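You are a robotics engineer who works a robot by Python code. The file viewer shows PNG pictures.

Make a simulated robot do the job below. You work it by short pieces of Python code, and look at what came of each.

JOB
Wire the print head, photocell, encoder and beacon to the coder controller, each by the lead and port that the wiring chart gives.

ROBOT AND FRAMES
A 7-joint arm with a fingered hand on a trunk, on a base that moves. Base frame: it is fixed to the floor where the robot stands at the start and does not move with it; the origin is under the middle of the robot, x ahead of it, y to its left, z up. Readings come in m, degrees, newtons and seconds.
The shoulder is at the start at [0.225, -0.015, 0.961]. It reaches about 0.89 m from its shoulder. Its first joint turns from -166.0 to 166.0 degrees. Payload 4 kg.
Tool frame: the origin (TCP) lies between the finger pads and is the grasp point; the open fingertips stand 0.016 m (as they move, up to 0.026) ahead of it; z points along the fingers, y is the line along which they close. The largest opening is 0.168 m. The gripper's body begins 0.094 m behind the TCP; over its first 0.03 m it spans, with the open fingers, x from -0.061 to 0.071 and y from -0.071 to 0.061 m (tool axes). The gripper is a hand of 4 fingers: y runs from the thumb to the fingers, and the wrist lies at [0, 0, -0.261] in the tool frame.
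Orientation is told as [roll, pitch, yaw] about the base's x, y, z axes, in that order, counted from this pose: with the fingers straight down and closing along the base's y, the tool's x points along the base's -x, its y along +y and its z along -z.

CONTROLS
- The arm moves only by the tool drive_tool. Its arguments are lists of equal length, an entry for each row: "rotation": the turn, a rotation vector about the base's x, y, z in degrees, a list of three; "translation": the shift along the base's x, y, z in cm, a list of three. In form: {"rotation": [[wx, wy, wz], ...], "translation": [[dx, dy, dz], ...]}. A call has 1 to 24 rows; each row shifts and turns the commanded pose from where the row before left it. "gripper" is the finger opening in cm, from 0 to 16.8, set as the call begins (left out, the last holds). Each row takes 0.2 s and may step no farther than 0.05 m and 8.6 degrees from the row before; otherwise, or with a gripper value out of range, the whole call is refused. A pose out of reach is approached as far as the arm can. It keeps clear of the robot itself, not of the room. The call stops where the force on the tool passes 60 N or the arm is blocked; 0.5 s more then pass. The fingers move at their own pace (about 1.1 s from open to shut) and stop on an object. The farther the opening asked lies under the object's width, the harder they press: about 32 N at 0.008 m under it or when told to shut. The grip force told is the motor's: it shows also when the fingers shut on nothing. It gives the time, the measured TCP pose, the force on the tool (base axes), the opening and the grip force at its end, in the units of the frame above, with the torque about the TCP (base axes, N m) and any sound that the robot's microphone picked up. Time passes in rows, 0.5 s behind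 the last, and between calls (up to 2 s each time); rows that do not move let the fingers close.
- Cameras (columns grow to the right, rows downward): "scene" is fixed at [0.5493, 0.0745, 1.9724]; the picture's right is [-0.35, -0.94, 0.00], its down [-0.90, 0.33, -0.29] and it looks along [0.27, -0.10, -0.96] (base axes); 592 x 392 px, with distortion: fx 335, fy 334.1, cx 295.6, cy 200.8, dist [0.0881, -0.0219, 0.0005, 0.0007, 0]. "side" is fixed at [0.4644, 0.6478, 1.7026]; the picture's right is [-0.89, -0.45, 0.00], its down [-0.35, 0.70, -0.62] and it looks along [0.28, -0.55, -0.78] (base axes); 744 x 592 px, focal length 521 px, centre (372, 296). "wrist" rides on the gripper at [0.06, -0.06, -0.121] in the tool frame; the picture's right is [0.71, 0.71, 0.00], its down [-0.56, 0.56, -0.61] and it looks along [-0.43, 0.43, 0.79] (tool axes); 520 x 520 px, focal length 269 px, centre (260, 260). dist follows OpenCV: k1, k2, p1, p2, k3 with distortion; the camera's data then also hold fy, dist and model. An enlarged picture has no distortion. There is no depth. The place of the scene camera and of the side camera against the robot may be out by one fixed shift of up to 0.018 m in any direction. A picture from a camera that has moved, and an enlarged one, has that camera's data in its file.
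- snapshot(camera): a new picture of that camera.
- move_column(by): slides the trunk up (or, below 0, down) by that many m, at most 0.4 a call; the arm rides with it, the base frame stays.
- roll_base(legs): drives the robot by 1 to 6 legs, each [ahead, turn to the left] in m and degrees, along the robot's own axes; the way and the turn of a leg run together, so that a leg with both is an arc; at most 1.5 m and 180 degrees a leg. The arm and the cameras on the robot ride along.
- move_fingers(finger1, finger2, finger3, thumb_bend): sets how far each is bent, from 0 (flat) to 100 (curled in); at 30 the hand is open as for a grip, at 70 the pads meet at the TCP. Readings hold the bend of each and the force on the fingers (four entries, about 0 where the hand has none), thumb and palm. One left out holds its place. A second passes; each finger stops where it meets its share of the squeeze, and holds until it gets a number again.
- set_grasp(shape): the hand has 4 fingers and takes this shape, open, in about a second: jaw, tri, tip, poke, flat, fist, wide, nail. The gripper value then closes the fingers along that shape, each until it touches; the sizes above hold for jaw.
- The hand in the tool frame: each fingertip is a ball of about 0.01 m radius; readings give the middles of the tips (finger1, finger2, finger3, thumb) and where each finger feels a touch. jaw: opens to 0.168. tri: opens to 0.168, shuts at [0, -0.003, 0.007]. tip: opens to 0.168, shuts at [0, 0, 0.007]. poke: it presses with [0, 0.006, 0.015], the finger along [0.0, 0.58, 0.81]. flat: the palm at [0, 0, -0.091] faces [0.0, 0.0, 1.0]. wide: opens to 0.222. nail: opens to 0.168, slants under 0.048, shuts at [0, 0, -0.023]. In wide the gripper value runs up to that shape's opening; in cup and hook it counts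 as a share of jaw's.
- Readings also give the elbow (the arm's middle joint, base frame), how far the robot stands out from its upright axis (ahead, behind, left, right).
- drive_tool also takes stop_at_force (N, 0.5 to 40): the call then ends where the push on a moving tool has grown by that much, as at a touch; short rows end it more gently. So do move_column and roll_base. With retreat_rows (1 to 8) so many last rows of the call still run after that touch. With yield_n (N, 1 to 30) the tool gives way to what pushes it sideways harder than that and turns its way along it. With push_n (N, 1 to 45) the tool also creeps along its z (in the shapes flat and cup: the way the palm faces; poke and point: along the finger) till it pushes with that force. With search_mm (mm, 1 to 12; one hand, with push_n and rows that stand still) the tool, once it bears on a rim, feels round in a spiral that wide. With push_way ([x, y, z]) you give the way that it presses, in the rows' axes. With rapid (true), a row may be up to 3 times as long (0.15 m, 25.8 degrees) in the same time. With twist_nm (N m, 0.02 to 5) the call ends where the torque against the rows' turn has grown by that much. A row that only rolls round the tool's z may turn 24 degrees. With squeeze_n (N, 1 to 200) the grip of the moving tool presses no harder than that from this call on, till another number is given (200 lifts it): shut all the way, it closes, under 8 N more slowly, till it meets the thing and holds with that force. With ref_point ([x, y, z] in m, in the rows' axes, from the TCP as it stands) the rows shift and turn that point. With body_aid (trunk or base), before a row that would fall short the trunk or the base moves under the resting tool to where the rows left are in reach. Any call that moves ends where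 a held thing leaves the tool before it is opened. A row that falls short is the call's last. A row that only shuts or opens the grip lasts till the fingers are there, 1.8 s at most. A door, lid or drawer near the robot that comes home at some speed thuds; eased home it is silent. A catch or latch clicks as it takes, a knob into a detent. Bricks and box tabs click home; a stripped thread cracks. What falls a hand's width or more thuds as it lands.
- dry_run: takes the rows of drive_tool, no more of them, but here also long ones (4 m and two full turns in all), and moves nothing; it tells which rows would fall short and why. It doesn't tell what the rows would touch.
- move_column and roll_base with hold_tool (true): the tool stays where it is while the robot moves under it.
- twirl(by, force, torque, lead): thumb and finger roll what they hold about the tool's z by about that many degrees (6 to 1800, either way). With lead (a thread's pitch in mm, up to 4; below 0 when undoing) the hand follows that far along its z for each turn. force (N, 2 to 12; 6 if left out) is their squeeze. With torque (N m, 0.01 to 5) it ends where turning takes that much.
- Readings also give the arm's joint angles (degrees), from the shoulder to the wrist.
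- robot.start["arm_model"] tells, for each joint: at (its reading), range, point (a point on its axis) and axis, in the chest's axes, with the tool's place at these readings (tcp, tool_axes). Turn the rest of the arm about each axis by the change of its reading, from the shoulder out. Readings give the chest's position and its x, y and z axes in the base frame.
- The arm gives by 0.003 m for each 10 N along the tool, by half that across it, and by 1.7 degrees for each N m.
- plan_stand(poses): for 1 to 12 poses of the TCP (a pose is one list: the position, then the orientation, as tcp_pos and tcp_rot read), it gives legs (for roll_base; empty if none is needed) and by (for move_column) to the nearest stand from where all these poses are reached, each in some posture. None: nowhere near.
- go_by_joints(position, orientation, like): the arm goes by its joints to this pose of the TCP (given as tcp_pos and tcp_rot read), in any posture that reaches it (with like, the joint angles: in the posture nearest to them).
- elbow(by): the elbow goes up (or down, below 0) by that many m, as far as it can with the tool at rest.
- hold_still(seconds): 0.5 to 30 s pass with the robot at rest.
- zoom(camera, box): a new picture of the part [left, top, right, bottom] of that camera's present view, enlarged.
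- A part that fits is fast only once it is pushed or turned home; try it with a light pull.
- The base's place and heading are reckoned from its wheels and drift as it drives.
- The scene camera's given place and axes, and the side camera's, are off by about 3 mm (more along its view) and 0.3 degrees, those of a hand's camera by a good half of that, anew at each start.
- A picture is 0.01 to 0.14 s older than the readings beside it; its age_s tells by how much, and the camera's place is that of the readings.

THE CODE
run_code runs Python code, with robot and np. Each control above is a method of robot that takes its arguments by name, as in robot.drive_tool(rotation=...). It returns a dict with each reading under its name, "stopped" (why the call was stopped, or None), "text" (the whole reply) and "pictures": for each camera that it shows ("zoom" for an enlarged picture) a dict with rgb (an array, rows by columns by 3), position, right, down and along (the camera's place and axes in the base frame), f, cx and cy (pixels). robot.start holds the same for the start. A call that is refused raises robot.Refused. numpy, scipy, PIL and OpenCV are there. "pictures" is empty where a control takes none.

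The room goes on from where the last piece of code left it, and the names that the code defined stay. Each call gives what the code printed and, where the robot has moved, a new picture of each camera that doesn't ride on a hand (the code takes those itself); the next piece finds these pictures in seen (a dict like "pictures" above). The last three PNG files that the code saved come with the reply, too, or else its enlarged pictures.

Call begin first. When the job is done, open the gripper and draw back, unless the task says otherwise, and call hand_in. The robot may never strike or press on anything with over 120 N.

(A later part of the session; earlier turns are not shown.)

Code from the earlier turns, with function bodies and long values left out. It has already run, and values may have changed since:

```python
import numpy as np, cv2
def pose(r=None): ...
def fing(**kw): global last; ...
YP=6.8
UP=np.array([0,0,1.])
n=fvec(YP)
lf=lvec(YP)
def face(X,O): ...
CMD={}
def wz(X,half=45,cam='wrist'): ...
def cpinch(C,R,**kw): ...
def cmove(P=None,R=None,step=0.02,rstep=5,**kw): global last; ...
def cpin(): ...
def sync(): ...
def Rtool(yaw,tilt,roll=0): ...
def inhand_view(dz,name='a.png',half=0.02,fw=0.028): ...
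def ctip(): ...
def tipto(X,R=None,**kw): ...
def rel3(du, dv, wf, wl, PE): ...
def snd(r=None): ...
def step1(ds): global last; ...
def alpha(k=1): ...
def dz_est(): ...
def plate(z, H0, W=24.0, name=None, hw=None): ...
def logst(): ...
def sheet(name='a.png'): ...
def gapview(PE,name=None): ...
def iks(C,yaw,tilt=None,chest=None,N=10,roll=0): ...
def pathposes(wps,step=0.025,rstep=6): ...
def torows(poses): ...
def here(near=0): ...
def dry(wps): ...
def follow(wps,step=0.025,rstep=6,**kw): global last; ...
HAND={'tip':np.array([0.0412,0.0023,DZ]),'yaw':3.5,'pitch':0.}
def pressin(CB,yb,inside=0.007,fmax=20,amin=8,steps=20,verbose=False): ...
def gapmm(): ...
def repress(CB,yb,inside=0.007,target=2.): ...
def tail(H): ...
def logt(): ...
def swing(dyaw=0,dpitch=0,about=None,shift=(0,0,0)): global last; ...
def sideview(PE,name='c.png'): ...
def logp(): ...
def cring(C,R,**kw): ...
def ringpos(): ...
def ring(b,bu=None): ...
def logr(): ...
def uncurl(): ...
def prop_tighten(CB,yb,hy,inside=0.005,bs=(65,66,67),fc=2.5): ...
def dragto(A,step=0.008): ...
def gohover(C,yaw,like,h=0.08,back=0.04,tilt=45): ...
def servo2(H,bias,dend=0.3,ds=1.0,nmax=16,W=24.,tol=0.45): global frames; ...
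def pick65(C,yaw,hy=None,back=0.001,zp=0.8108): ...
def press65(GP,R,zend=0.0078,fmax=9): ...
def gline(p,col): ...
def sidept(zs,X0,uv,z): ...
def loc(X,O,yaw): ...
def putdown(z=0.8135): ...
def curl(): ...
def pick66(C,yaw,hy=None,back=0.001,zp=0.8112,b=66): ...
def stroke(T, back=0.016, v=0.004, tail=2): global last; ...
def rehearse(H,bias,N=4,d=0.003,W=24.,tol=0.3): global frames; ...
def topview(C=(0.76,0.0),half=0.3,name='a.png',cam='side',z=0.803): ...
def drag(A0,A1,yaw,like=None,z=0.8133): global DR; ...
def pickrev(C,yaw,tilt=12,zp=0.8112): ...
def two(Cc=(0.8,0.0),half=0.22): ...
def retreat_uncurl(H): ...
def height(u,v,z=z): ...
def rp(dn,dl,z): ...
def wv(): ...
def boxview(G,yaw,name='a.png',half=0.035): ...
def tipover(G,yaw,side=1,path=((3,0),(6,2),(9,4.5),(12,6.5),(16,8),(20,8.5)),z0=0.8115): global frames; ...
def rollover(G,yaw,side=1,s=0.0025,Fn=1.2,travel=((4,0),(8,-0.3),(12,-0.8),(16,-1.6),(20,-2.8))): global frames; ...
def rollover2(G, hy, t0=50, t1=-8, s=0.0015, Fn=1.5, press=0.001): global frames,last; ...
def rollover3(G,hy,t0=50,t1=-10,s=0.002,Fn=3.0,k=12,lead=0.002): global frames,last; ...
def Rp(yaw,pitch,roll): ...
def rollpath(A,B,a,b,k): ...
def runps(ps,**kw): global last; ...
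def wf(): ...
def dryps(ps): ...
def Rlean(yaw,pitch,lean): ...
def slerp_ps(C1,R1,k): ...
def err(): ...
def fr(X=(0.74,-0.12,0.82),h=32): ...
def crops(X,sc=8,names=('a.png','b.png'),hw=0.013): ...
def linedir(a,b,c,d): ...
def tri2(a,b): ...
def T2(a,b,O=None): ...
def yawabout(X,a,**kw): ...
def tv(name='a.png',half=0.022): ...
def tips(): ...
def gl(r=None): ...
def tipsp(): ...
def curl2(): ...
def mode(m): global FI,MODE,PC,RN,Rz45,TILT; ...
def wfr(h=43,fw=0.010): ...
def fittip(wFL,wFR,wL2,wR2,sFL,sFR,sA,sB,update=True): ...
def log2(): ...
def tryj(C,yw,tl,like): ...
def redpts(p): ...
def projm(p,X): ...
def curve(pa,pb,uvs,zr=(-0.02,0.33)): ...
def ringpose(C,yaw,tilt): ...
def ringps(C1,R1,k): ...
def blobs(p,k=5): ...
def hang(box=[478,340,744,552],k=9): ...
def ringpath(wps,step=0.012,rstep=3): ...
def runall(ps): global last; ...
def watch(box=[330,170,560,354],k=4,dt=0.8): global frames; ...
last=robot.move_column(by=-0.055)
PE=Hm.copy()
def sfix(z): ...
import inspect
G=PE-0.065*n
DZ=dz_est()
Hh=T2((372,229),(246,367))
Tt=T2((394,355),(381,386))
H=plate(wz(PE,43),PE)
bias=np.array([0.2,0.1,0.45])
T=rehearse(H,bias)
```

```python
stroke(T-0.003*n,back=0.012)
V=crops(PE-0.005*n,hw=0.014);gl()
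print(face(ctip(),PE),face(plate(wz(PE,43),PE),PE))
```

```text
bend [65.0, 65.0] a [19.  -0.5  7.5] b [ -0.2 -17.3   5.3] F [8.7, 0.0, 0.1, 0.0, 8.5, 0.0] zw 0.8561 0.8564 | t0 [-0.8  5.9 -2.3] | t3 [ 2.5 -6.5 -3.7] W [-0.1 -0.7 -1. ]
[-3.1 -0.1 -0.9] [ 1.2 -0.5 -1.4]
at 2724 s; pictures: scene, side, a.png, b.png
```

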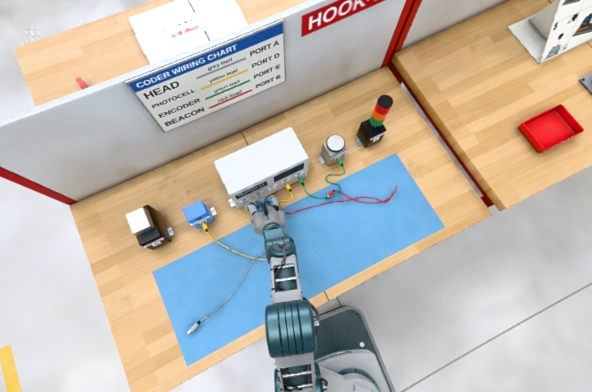

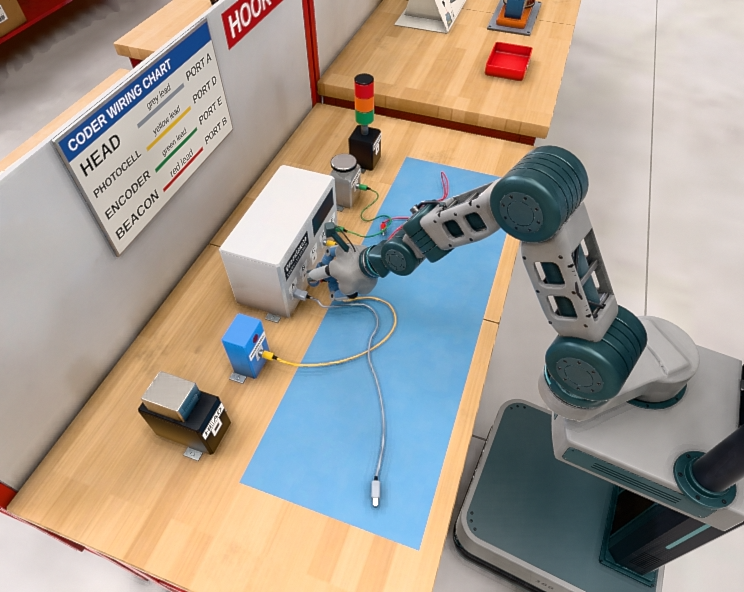

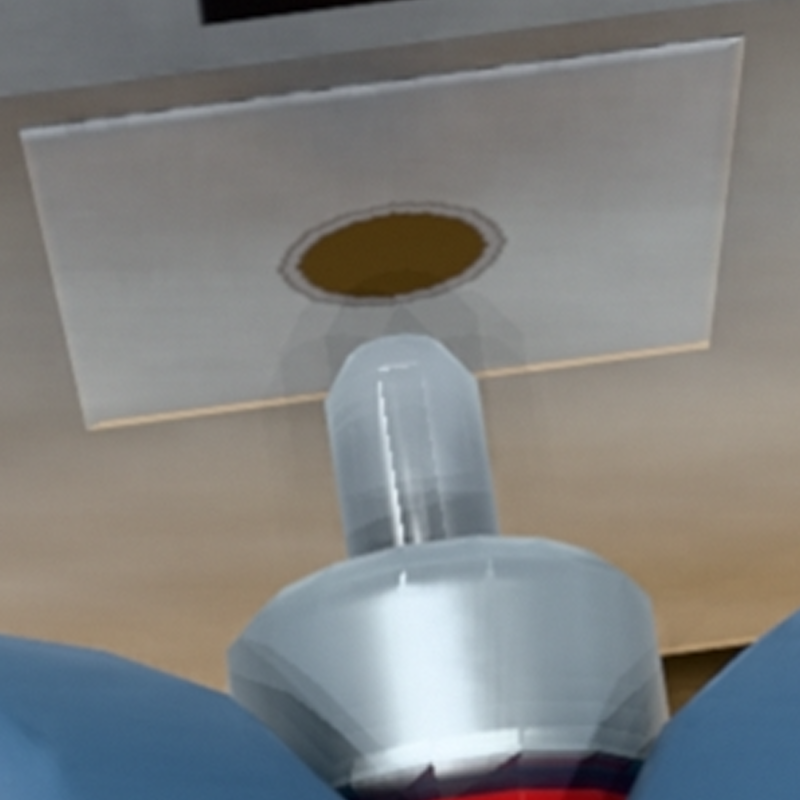

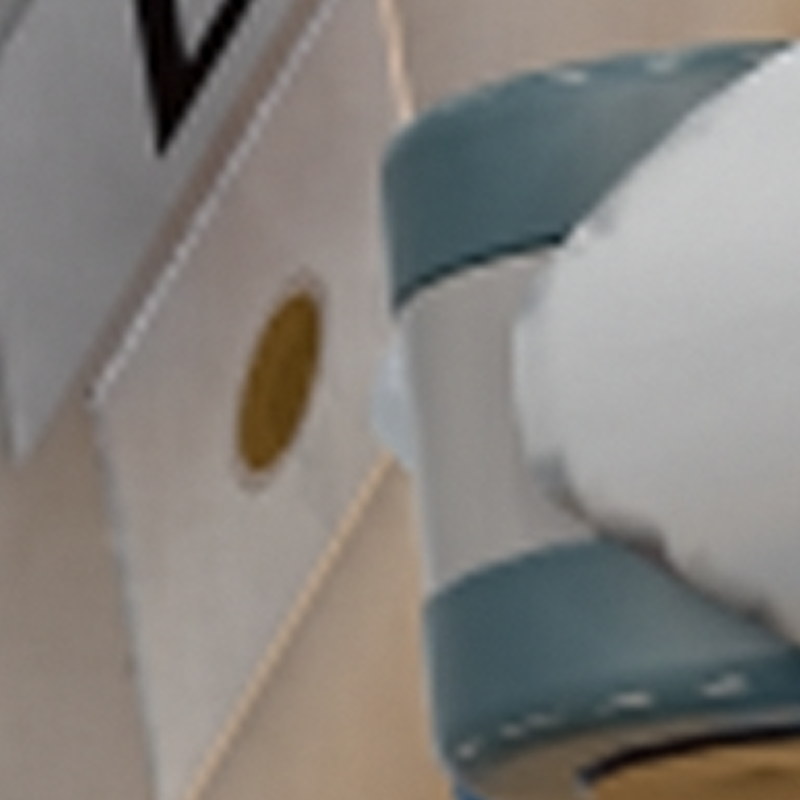

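```python
Hh=T2((392,254),(280,381))
for s in [(388,385),(388,392),(388,400)]:
    Tt=T2((397,355),s);print('tip-hole',face(Tt,Hh))
```

```text
[ 0.9 -0.5 -1.1] miss [-0.9  0.  -0.4]
[-3.8 -0.1  0.9] miss [-0.8 -0.  -0.4]
tip-hole [-4.6  0.4  2. ]
[-3.6 -0.1  0.5] miss [-0.9 -0.  -0.4]
tip-hole [-4.4  0.4  1.6]
[-3.4 -0.1  0.1] miss [-1.  -0.  -0.5]
tip-hole [-4.3  0.4  1.2]
at 2724 s; pictures: none, as the robot has not moved
```

```python
T=T-0.0014*UP-0.0002*lf+0.001*n
stroke(T-0.003*n,back=0.012)
V=crops(PE-0.005*n,hw=0.014);gl()
print(face(ctip(),PE),face(plate(wz(PE,43),PE),PE))
```

```text
bend [65.0, 65.0] a [19.  -0.5  7.5] b [ -0.2 -17.3   5.3] F [8.8, 0.0, 0.1, 0.0, 8.5, 0.0] zw 0.8556 0.8560 | t0 [-1.2  5.6 -2.9] | t3 [ 3.2 -6.1 -2.8] W [0.7 0.  0.2]
[-2.1 -0.3 -2.3] [-0.8  0.5 -1.2]
at 2726 s; pictures: scene, side, a.png, b.png
```

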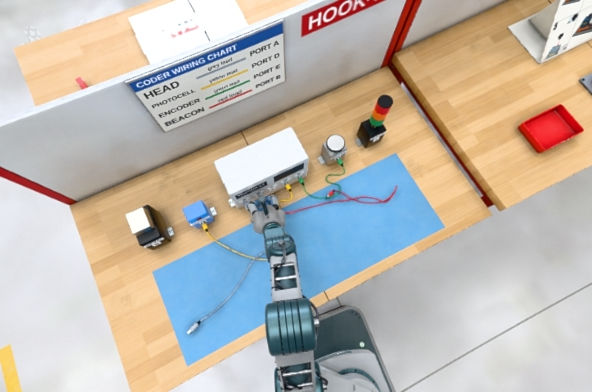

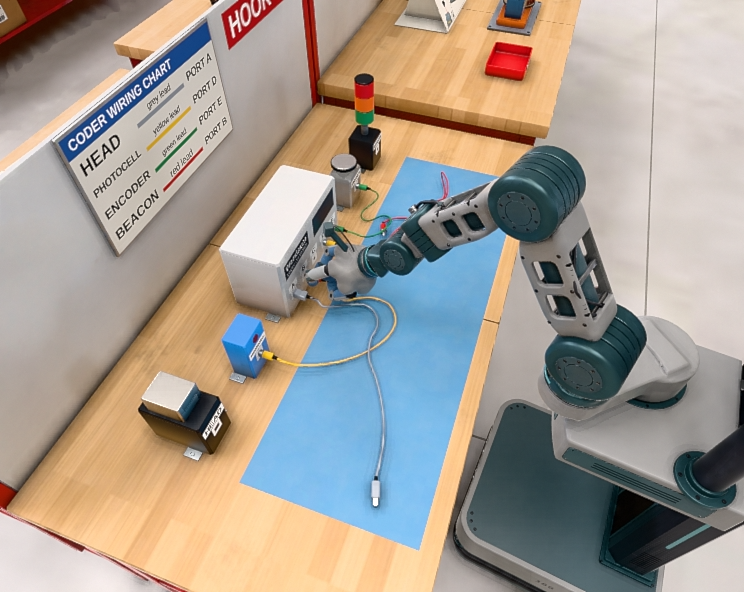

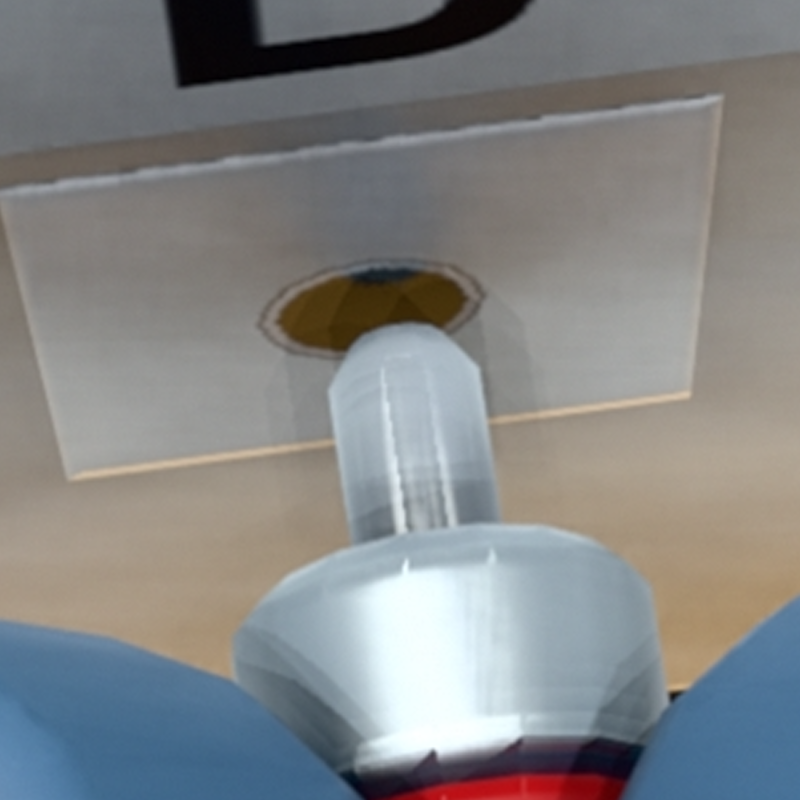

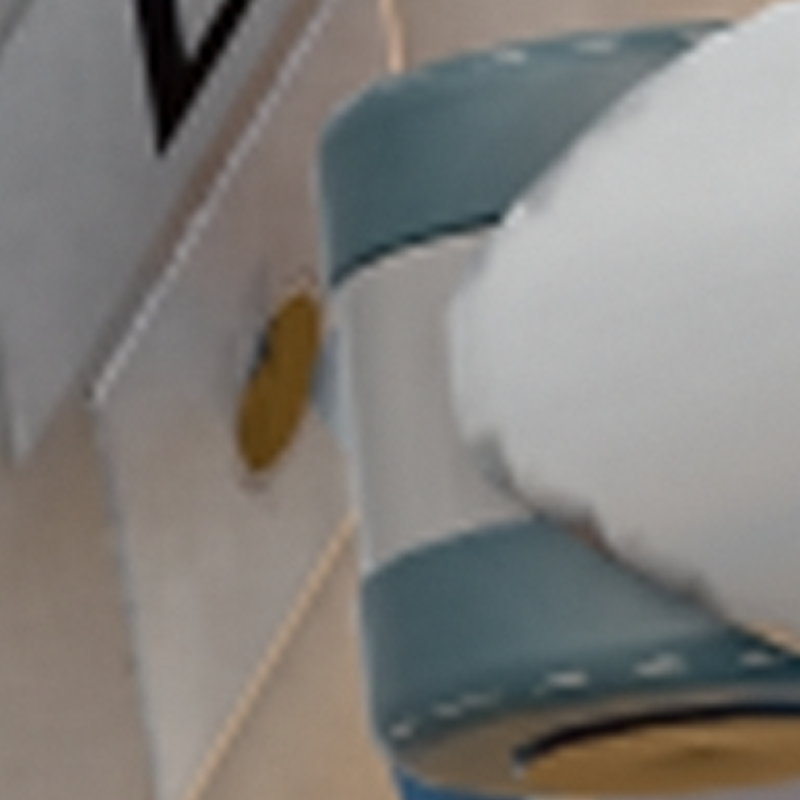

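```python
Hh=T2((372,308),(280,381))
Tt=T2((401,343),(324,368));print('tip-hole',face(Tt,Hh))
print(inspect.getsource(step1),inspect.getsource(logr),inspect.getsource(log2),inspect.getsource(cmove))
```

```text
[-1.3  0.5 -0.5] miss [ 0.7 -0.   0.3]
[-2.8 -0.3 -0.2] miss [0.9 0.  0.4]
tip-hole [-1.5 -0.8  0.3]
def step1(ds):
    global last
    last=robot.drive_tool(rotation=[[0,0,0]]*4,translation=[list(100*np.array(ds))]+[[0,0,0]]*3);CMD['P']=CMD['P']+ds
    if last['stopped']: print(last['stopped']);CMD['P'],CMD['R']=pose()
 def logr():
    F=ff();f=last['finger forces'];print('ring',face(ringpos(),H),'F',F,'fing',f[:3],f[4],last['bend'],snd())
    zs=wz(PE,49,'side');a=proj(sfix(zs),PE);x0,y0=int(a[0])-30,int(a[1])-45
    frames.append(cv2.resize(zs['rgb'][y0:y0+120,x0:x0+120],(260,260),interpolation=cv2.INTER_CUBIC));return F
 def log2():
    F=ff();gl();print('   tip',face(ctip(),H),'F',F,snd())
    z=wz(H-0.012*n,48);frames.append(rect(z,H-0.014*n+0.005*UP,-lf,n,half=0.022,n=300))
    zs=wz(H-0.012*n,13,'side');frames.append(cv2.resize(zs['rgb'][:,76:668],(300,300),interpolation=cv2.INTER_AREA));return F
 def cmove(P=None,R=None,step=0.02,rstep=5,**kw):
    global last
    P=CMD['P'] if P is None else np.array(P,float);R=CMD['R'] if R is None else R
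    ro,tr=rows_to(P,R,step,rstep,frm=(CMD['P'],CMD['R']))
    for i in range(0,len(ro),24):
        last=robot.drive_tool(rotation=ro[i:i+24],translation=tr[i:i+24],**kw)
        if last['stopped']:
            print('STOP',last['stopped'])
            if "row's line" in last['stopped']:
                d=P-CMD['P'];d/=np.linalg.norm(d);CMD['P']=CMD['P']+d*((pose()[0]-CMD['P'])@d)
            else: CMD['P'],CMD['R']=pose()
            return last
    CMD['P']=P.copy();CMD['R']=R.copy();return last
at 2726 s; pictures: none, as the robot has not moved
```

```python
T=PE+0.0004*n+0.0*lf-0.0025*UP
stroke(T+0.006*n,back=0.020,v=0.005,tail=0);r=last
fing(finger1=62,thumb_bend=62);gl(r);gl();print(r.get('sound'),snd())
V=crops(PE-0.012*n,hw=0.025)
```

```text
bend [65.0, 65.0] a [19.1  0.9  6.6] b [ -0.2 -17.3   5.3] F [11.2, 0.0, 0.0, 0.1, 11.6, 0.0] zw 0.8537 0.8541 | t0 [ 0.8  6.4 -2.7] | t3 [ 3.5 -5.7 -5.2] W [-4.7  0.2  0.6]
bend [62.0, 62.0] a [26.5 -0.3  6.7] b [  0.4 -26.3   6.7] F [0.0, 0.0, 0.1, 0.0, 0.0, 0.0] zw 0.8577 0.8578 W [-0.4  1.   0.2]
None []
at 2729 s; pictures: scene, side, a.png, b.png
```

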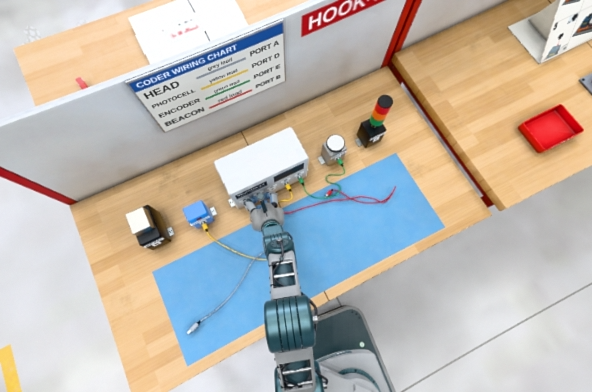

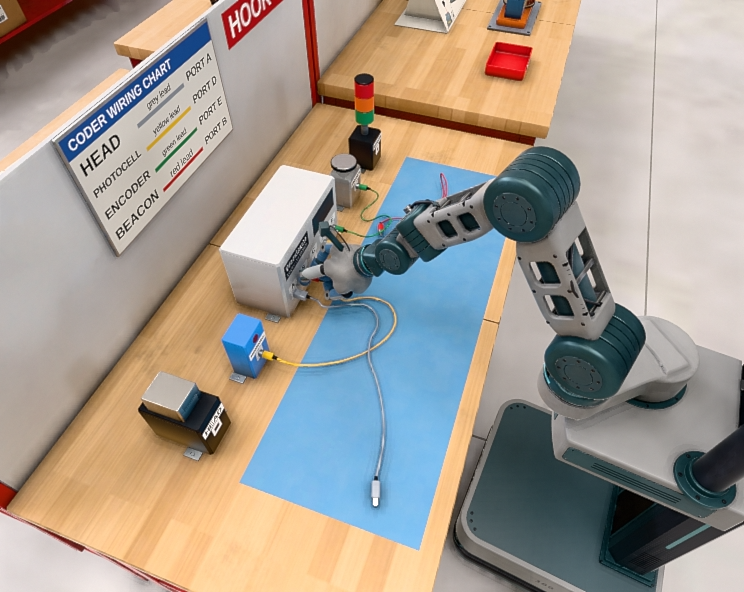

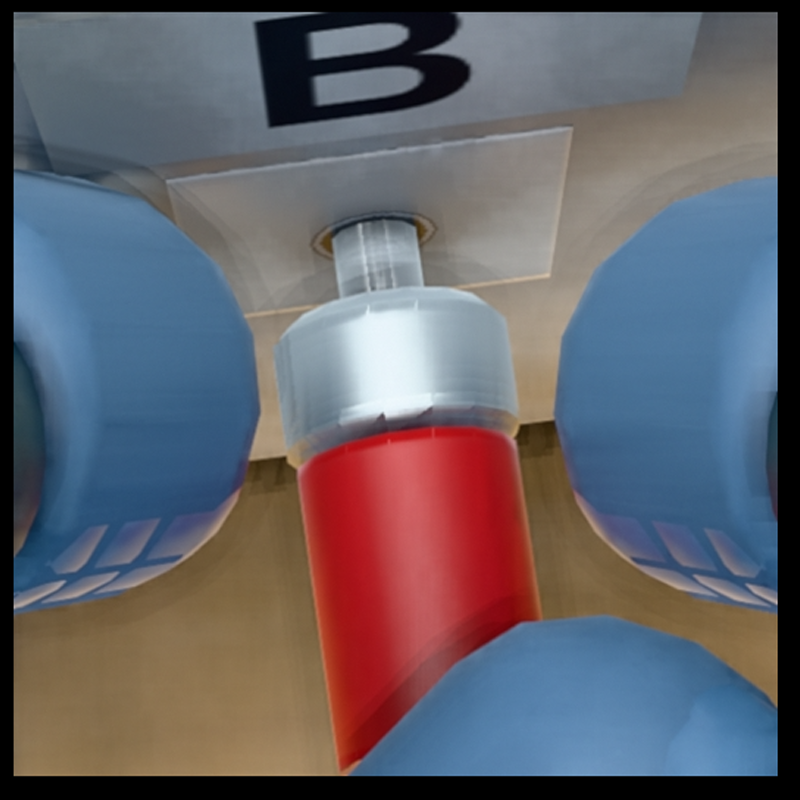

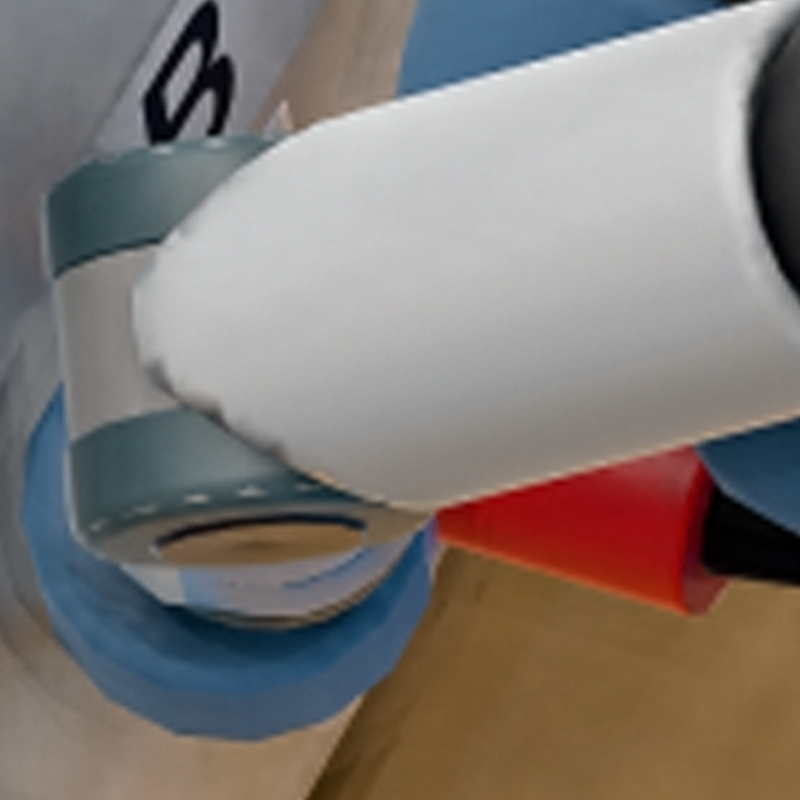

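```python
H=PE+np.array([0,0,-0.0006])
retreat_uncurl(H)
V=crops(PE-0.025*n,hw=0.04)
```

```text
[62.0, 65.0, 62.0, 62.0]
at 2736 s; pictures: scene, side, a.png, b.png
```

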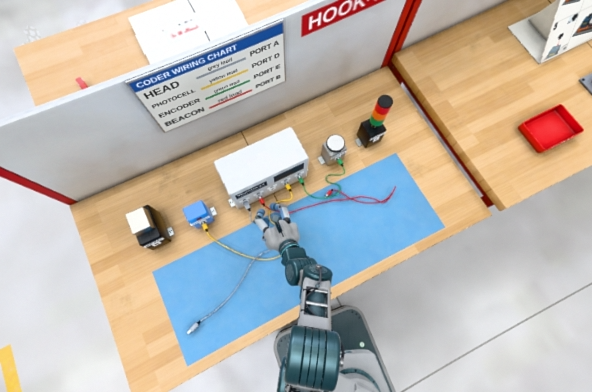

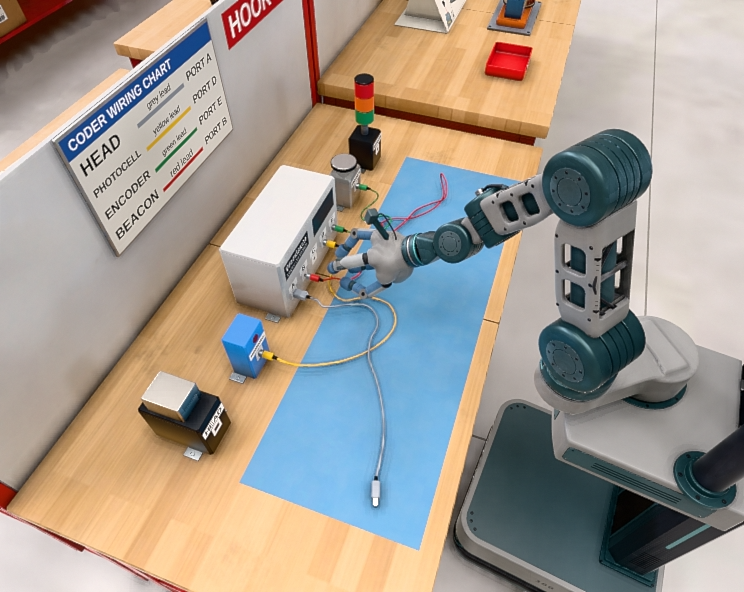

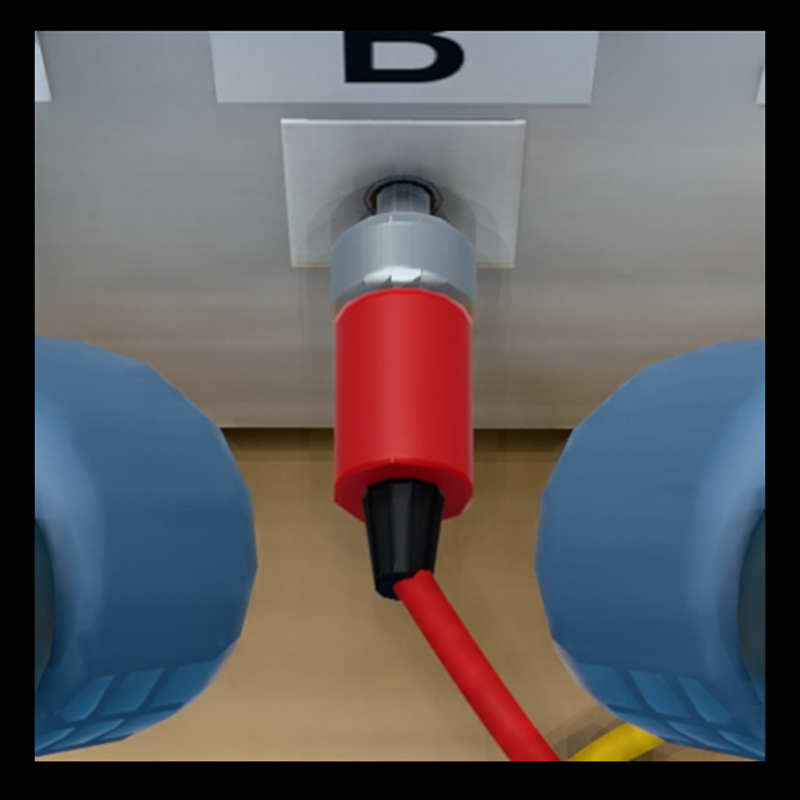

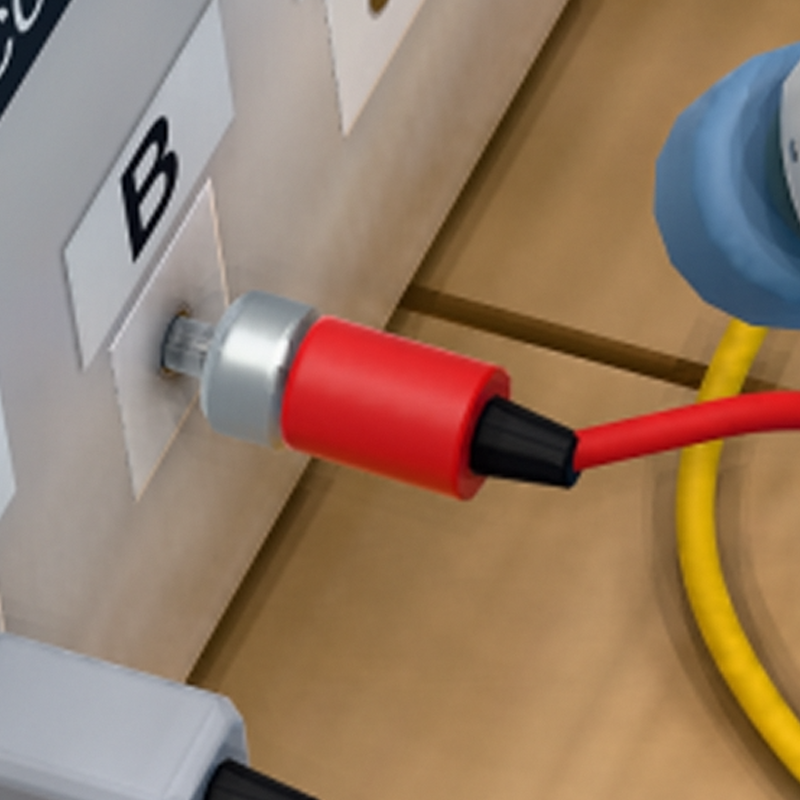

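```python
T2((402,490),(482,434));T2((403,583),(574,462));T2((470,672),(700,415));T2((535,758),(790,405))
cpinch(H-0.12*n+0.11*UP,Rtool(YP,50),step=0.015,rstep=4)
V=crops(PE-0.07*n-0.03*lf-0.01*UP,hw=0.07)
topview((0.8,-0.2),0.3,'c.png')
```

```text
[-33.9  -0.2  -2.2] miss [ 0.2 -0.1  0.1]
[-43.9  -0.3  -2.6] miss [ 0.4 -0.1  0.2]
[-55.6  -6.7   1.8] miss [ 0.8 -0.1  0.4]
[-63.3 -12.9  -1. ] miss [ 1.5 -0.1  0.6]
at 2737 s; pictures: scene, side, a.png, b.png, c.png
```

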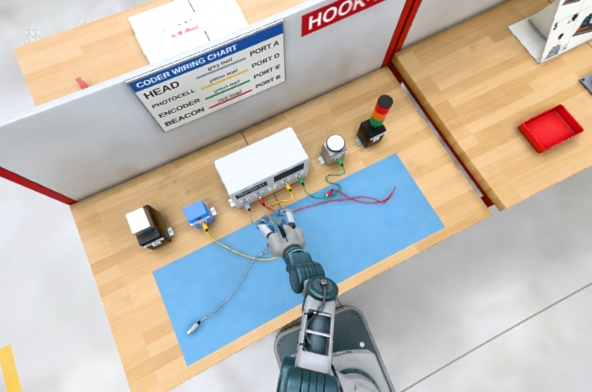

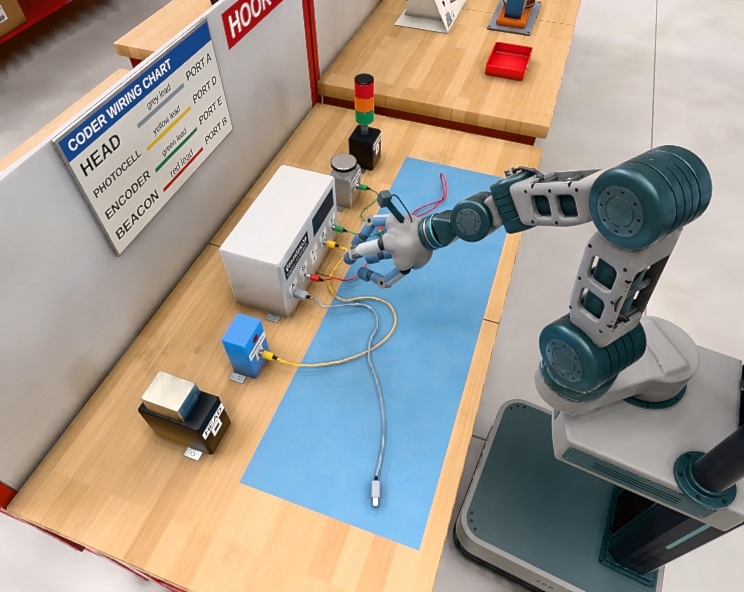

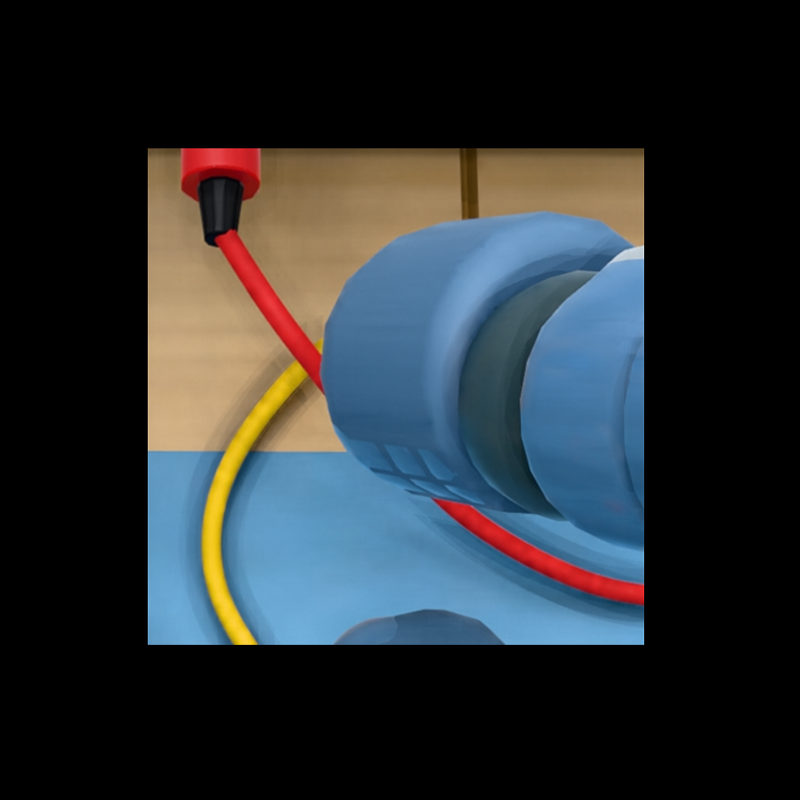

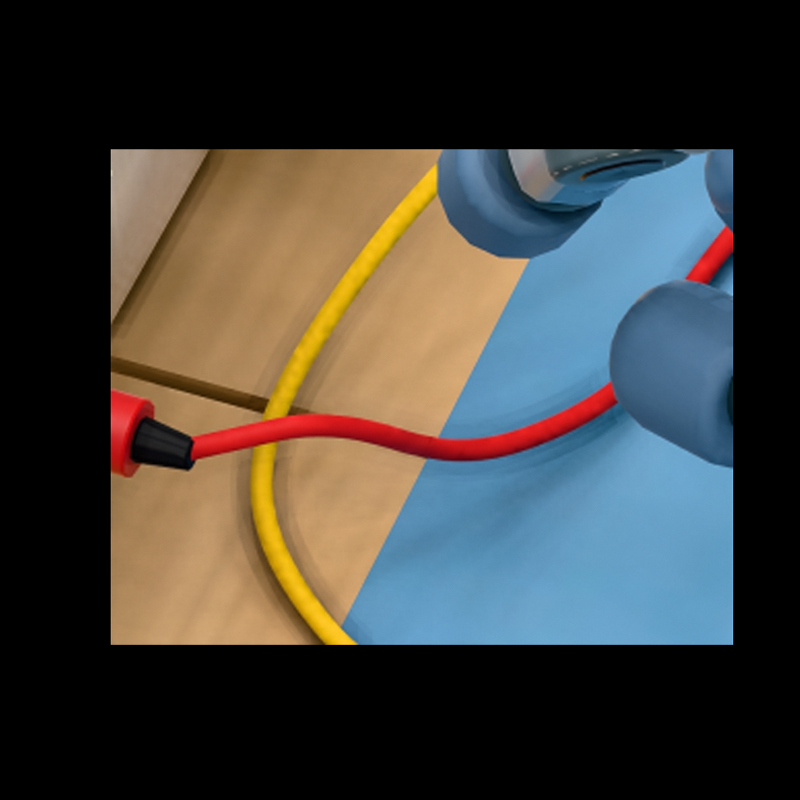

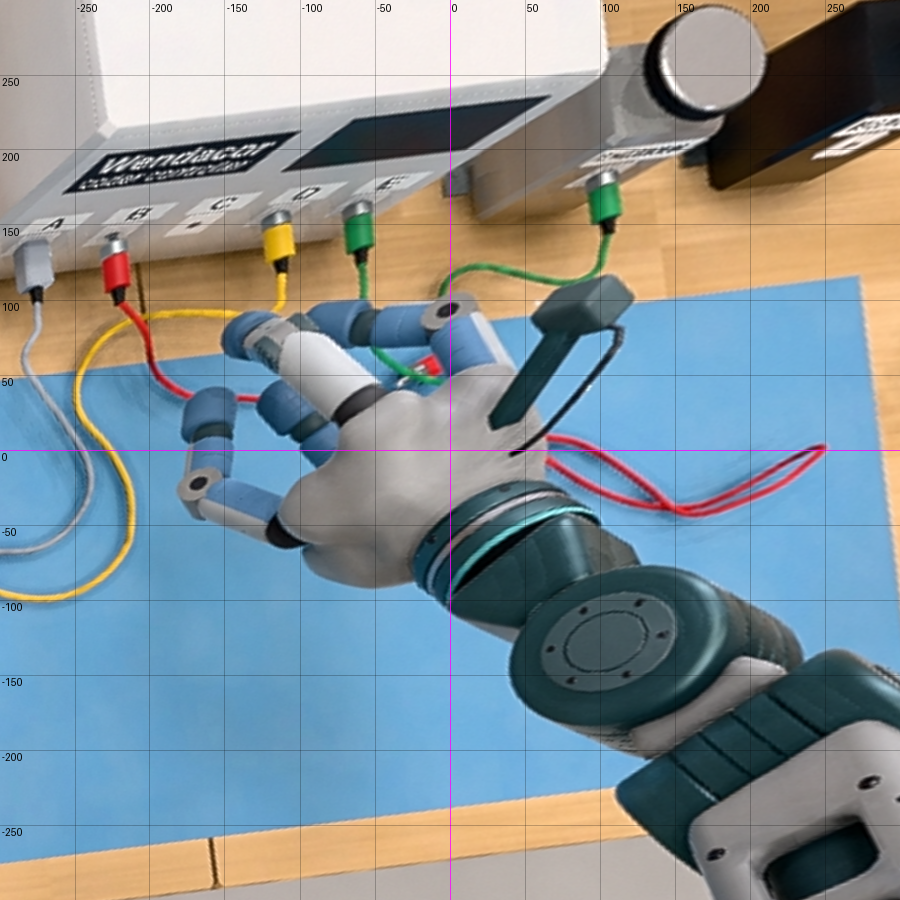

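```python
frames=[]
cring(rp(-47,-1,0.915),Rtool(YP+18,66),step=0.012,rstep=3);wv()
cring(rp(-47,-1,0.885),Rtool(YP+18,66),step=0.005);wv()
cring(rp(-47,-1,0.873),Rtool(YP+18,66),step=0.003);wv()
sheet();print(last['joint angles'],last['bend'])
V=crops(PE-0.05*n,names=('b.png','c.png'),hw=0.05)
```

```text
[-47.   -1.   65.2] [-0.7  0.2 -0.2] [0.1, 0.0, 0.0, 0.0, 0.1, 0.0]
[-47.   -1.   35.2] [0.4 0.7 0. ] [0.0, 0.1, 0.0, 0.1, 0.0, 0.0]
[-47.   -1.   23.2] [ 0.4  0.3 -0.6] [0.1, 0.0, 0.0, 0.0, 0.1, 0.0]
[-38.5, 79.7, 42.1, 121.2, -59.1, -14.0, 70.7] [62.0, 62.0, 62.0, 62.0]
at 2743 s; pictures: scene, side, a.png, b.png, c.png
```

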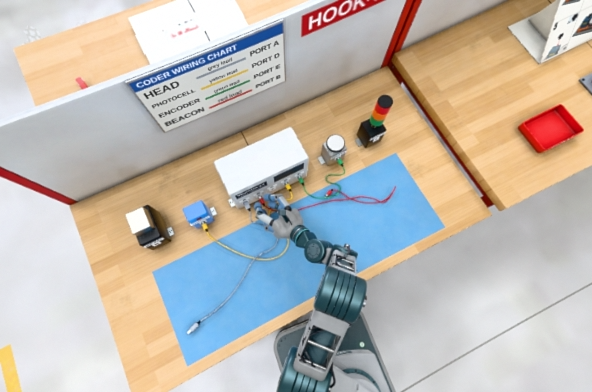

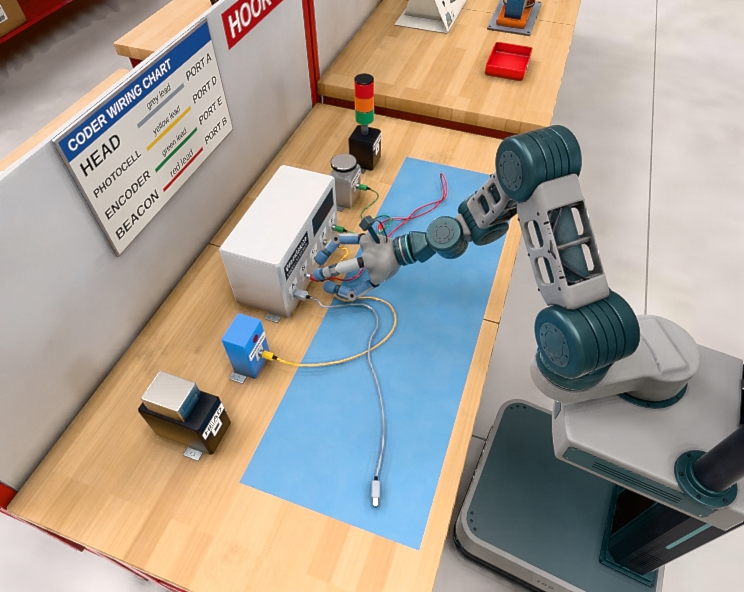

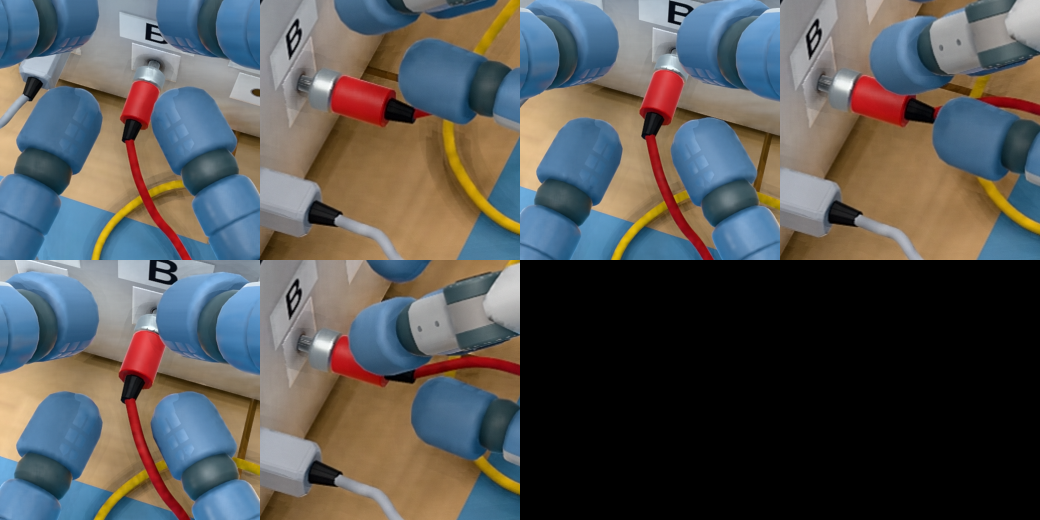

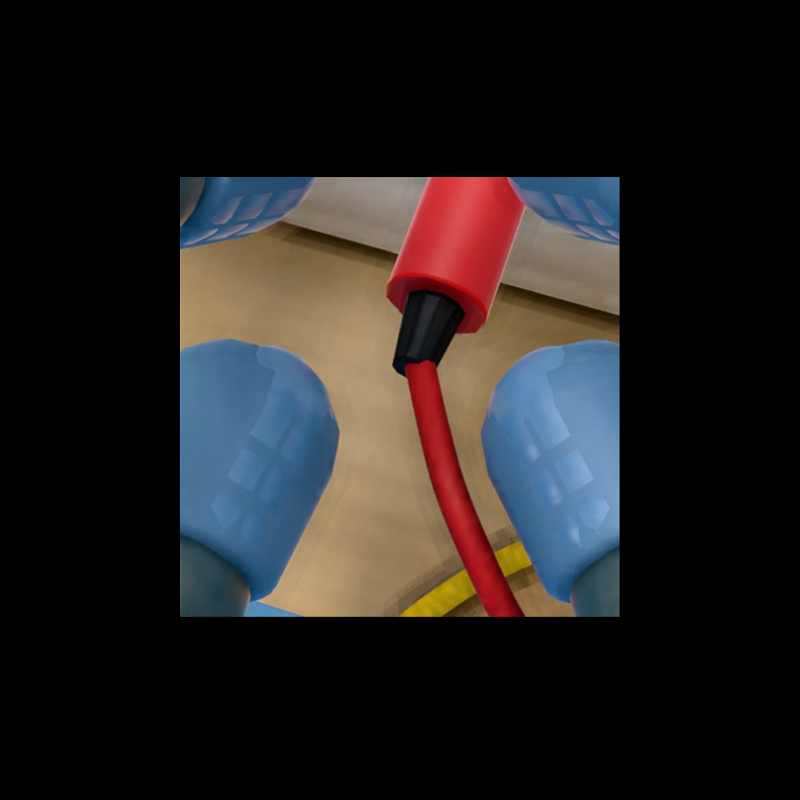

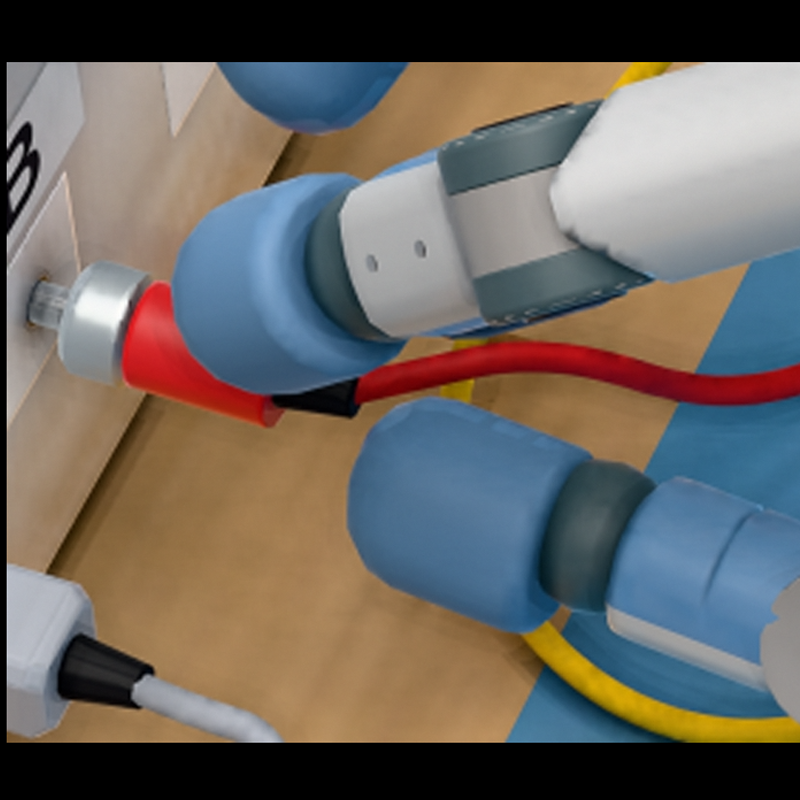

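```python
frames=[]
cring(rp(-46.5,-1,0.862),Rtool(YP+14,66),step=0.003,rstep=1.5);wv()
cring(rp(-46.5,-0.5,0.859),Rtool(YP+6,68),step=0.003,rstep=1.5);wv()
ring(66);wv()
sheet();print(last['joint angles'],last['bend'])
V=crops(PE-0.04*n,names=('b.png','c.png'),hw=0.04)
```

```text
[-46.5  -1.   12.2] [ 0.2 -0.  -0.3] [0.0, 0.0, 0.0, 0.1, 0.0, 0.0]
[-46.5  -0.5   9.2] [-0.  -0.4  0.7] [0.0, 0.0, 0.0, 0.1, 0.0, 0.0]
[66.0, 66.0, 66.0, 66.0] [0.0, 0.0, 0.0, 0.0, 0.1, 0.0] [-0.4 -0.1  0.1]
[-46.5  -0.5   9.2] [-0.4 -0.1  0.1] [0.0, 0.0, 0.0, 0.0, 0.1, 0.0]
[-44.3, 80.7, 44.5, 126.2, -56.2, -32.5, 72.6] [66.0, 66.0, 66.0, 66.0]
at 2748 s; pictures: scene, side, a.png, b.png, c.png
```

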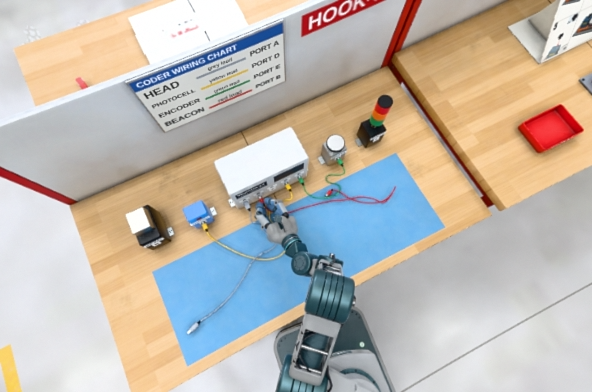

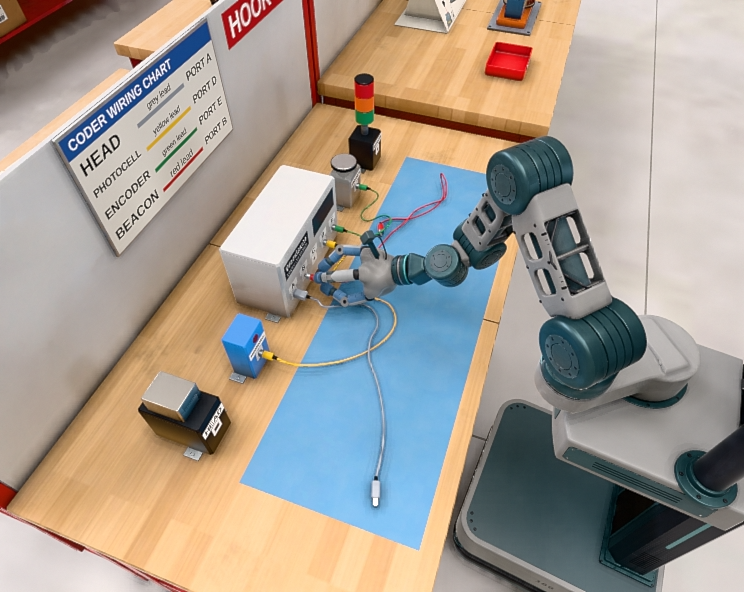

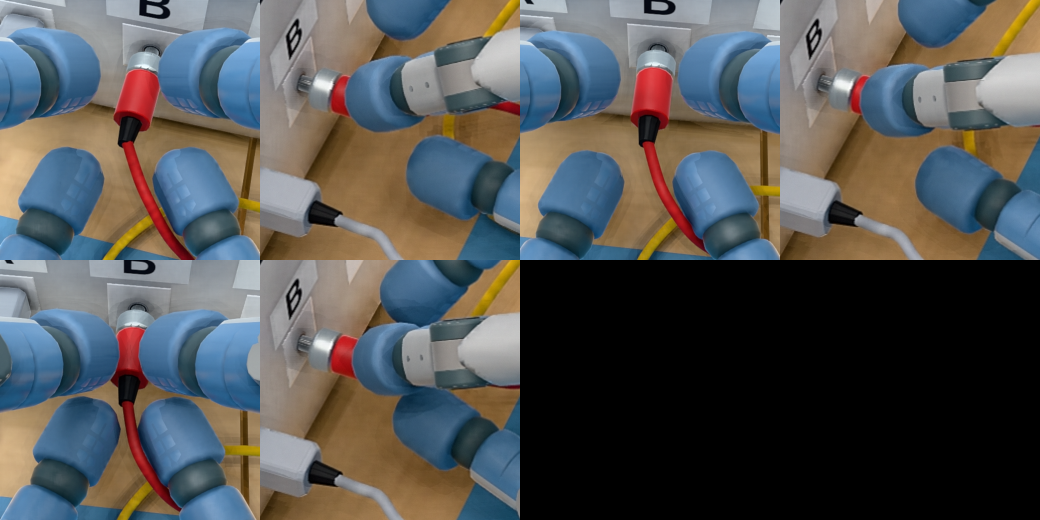

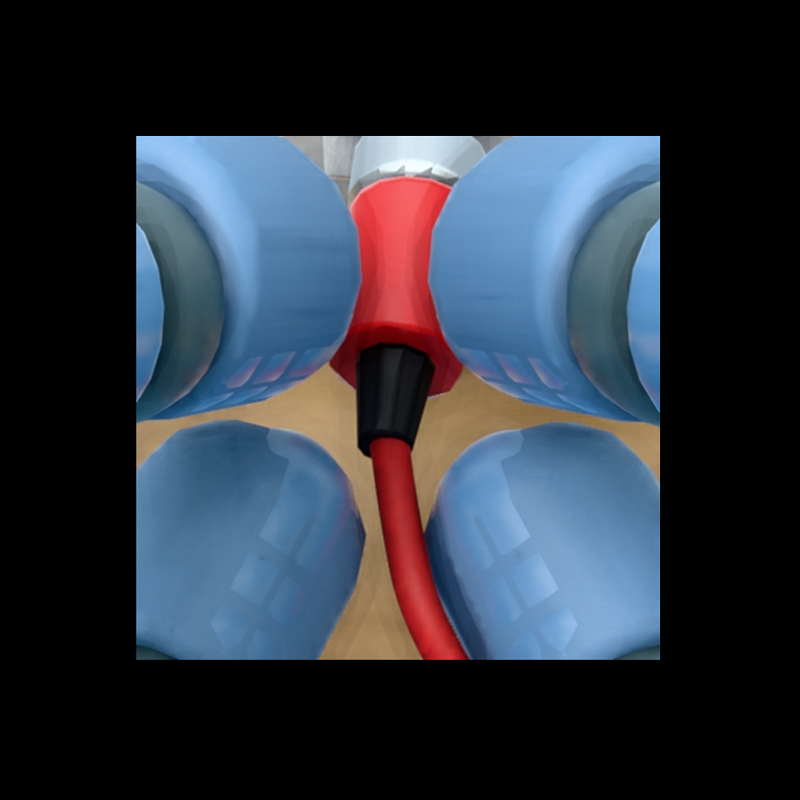

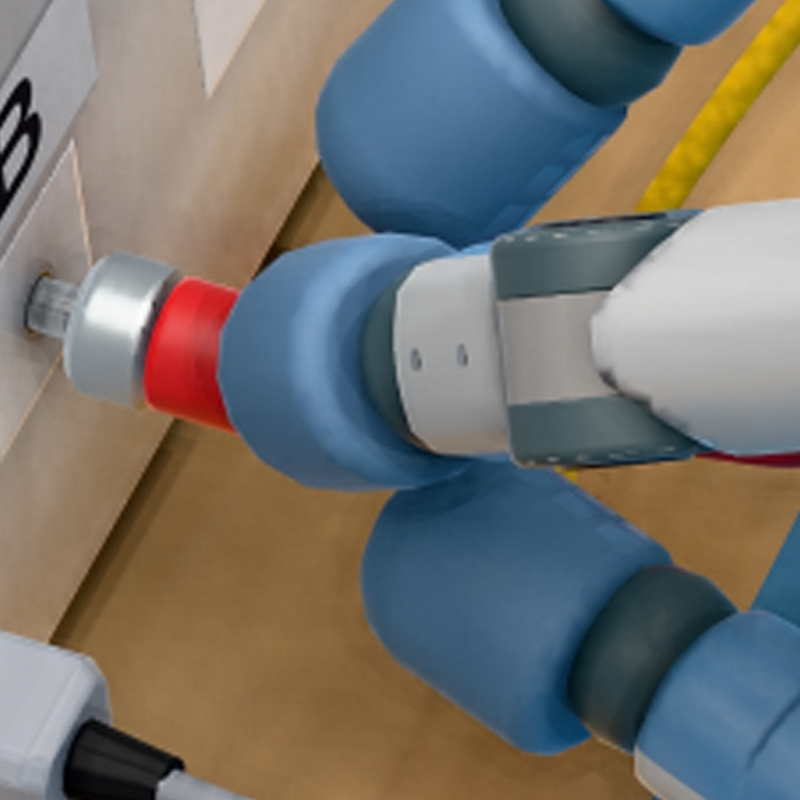

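```python
frames=[]
cring(rp(-46,-0.5,0.8535),Rtool(YP+4,73),step=0.002,rstep=1.5);wv()
ring(67,66)
cring(rp(-45.5,-0.3,0.8492),Rtool(YP+1,78),step=0.002,rstep=1.5);wv()
ring(68);wv()
sheet();print(last['joint angles'],last['bend'],np.round(1000*(pose()[0]-CMD['P']),1))
V=crops(PE-0.03*n,names=('b.png','c.png'),hw=0.04)
```

```text
[-46.   -0.5   3.7] [ 0.9  0.4 -1.4] [0.0, 0.0, 0.0, 0.0, 0.0, 0.1]
[66.0, 67.0, 67.0, 66.0] [0.0, 0.1, 0.1, 0.1, 0.0, 0.0] [ 0.  -0.   0.1]
[-45.5  -0.3  -0.6] [-0.5  0.5  0. ] [0.1, 0.0, 0.0, 0.0, 0.1, 0.0]
[68.0, 68.0, 68.0, 68.0] [0.0, 0.1, 0.1, 0.0, 0.0, 0.0] [-0.3  0.1  0.2]
[-45.5  -0.3  -0.6] [-0.3  0.1  0.2] [0.0, 0.1, 0.1, 0.0, 0.0, 0.0]
[-53.0, 90.6, 60.0, 119.2, -72.5, -43.1, 58.0] [68.0, 68.0, 68.0, 68.0] [0.3 0.4 0.4]
at 2752 s; pictures: scene, side, a.png, b.png, c.png
```

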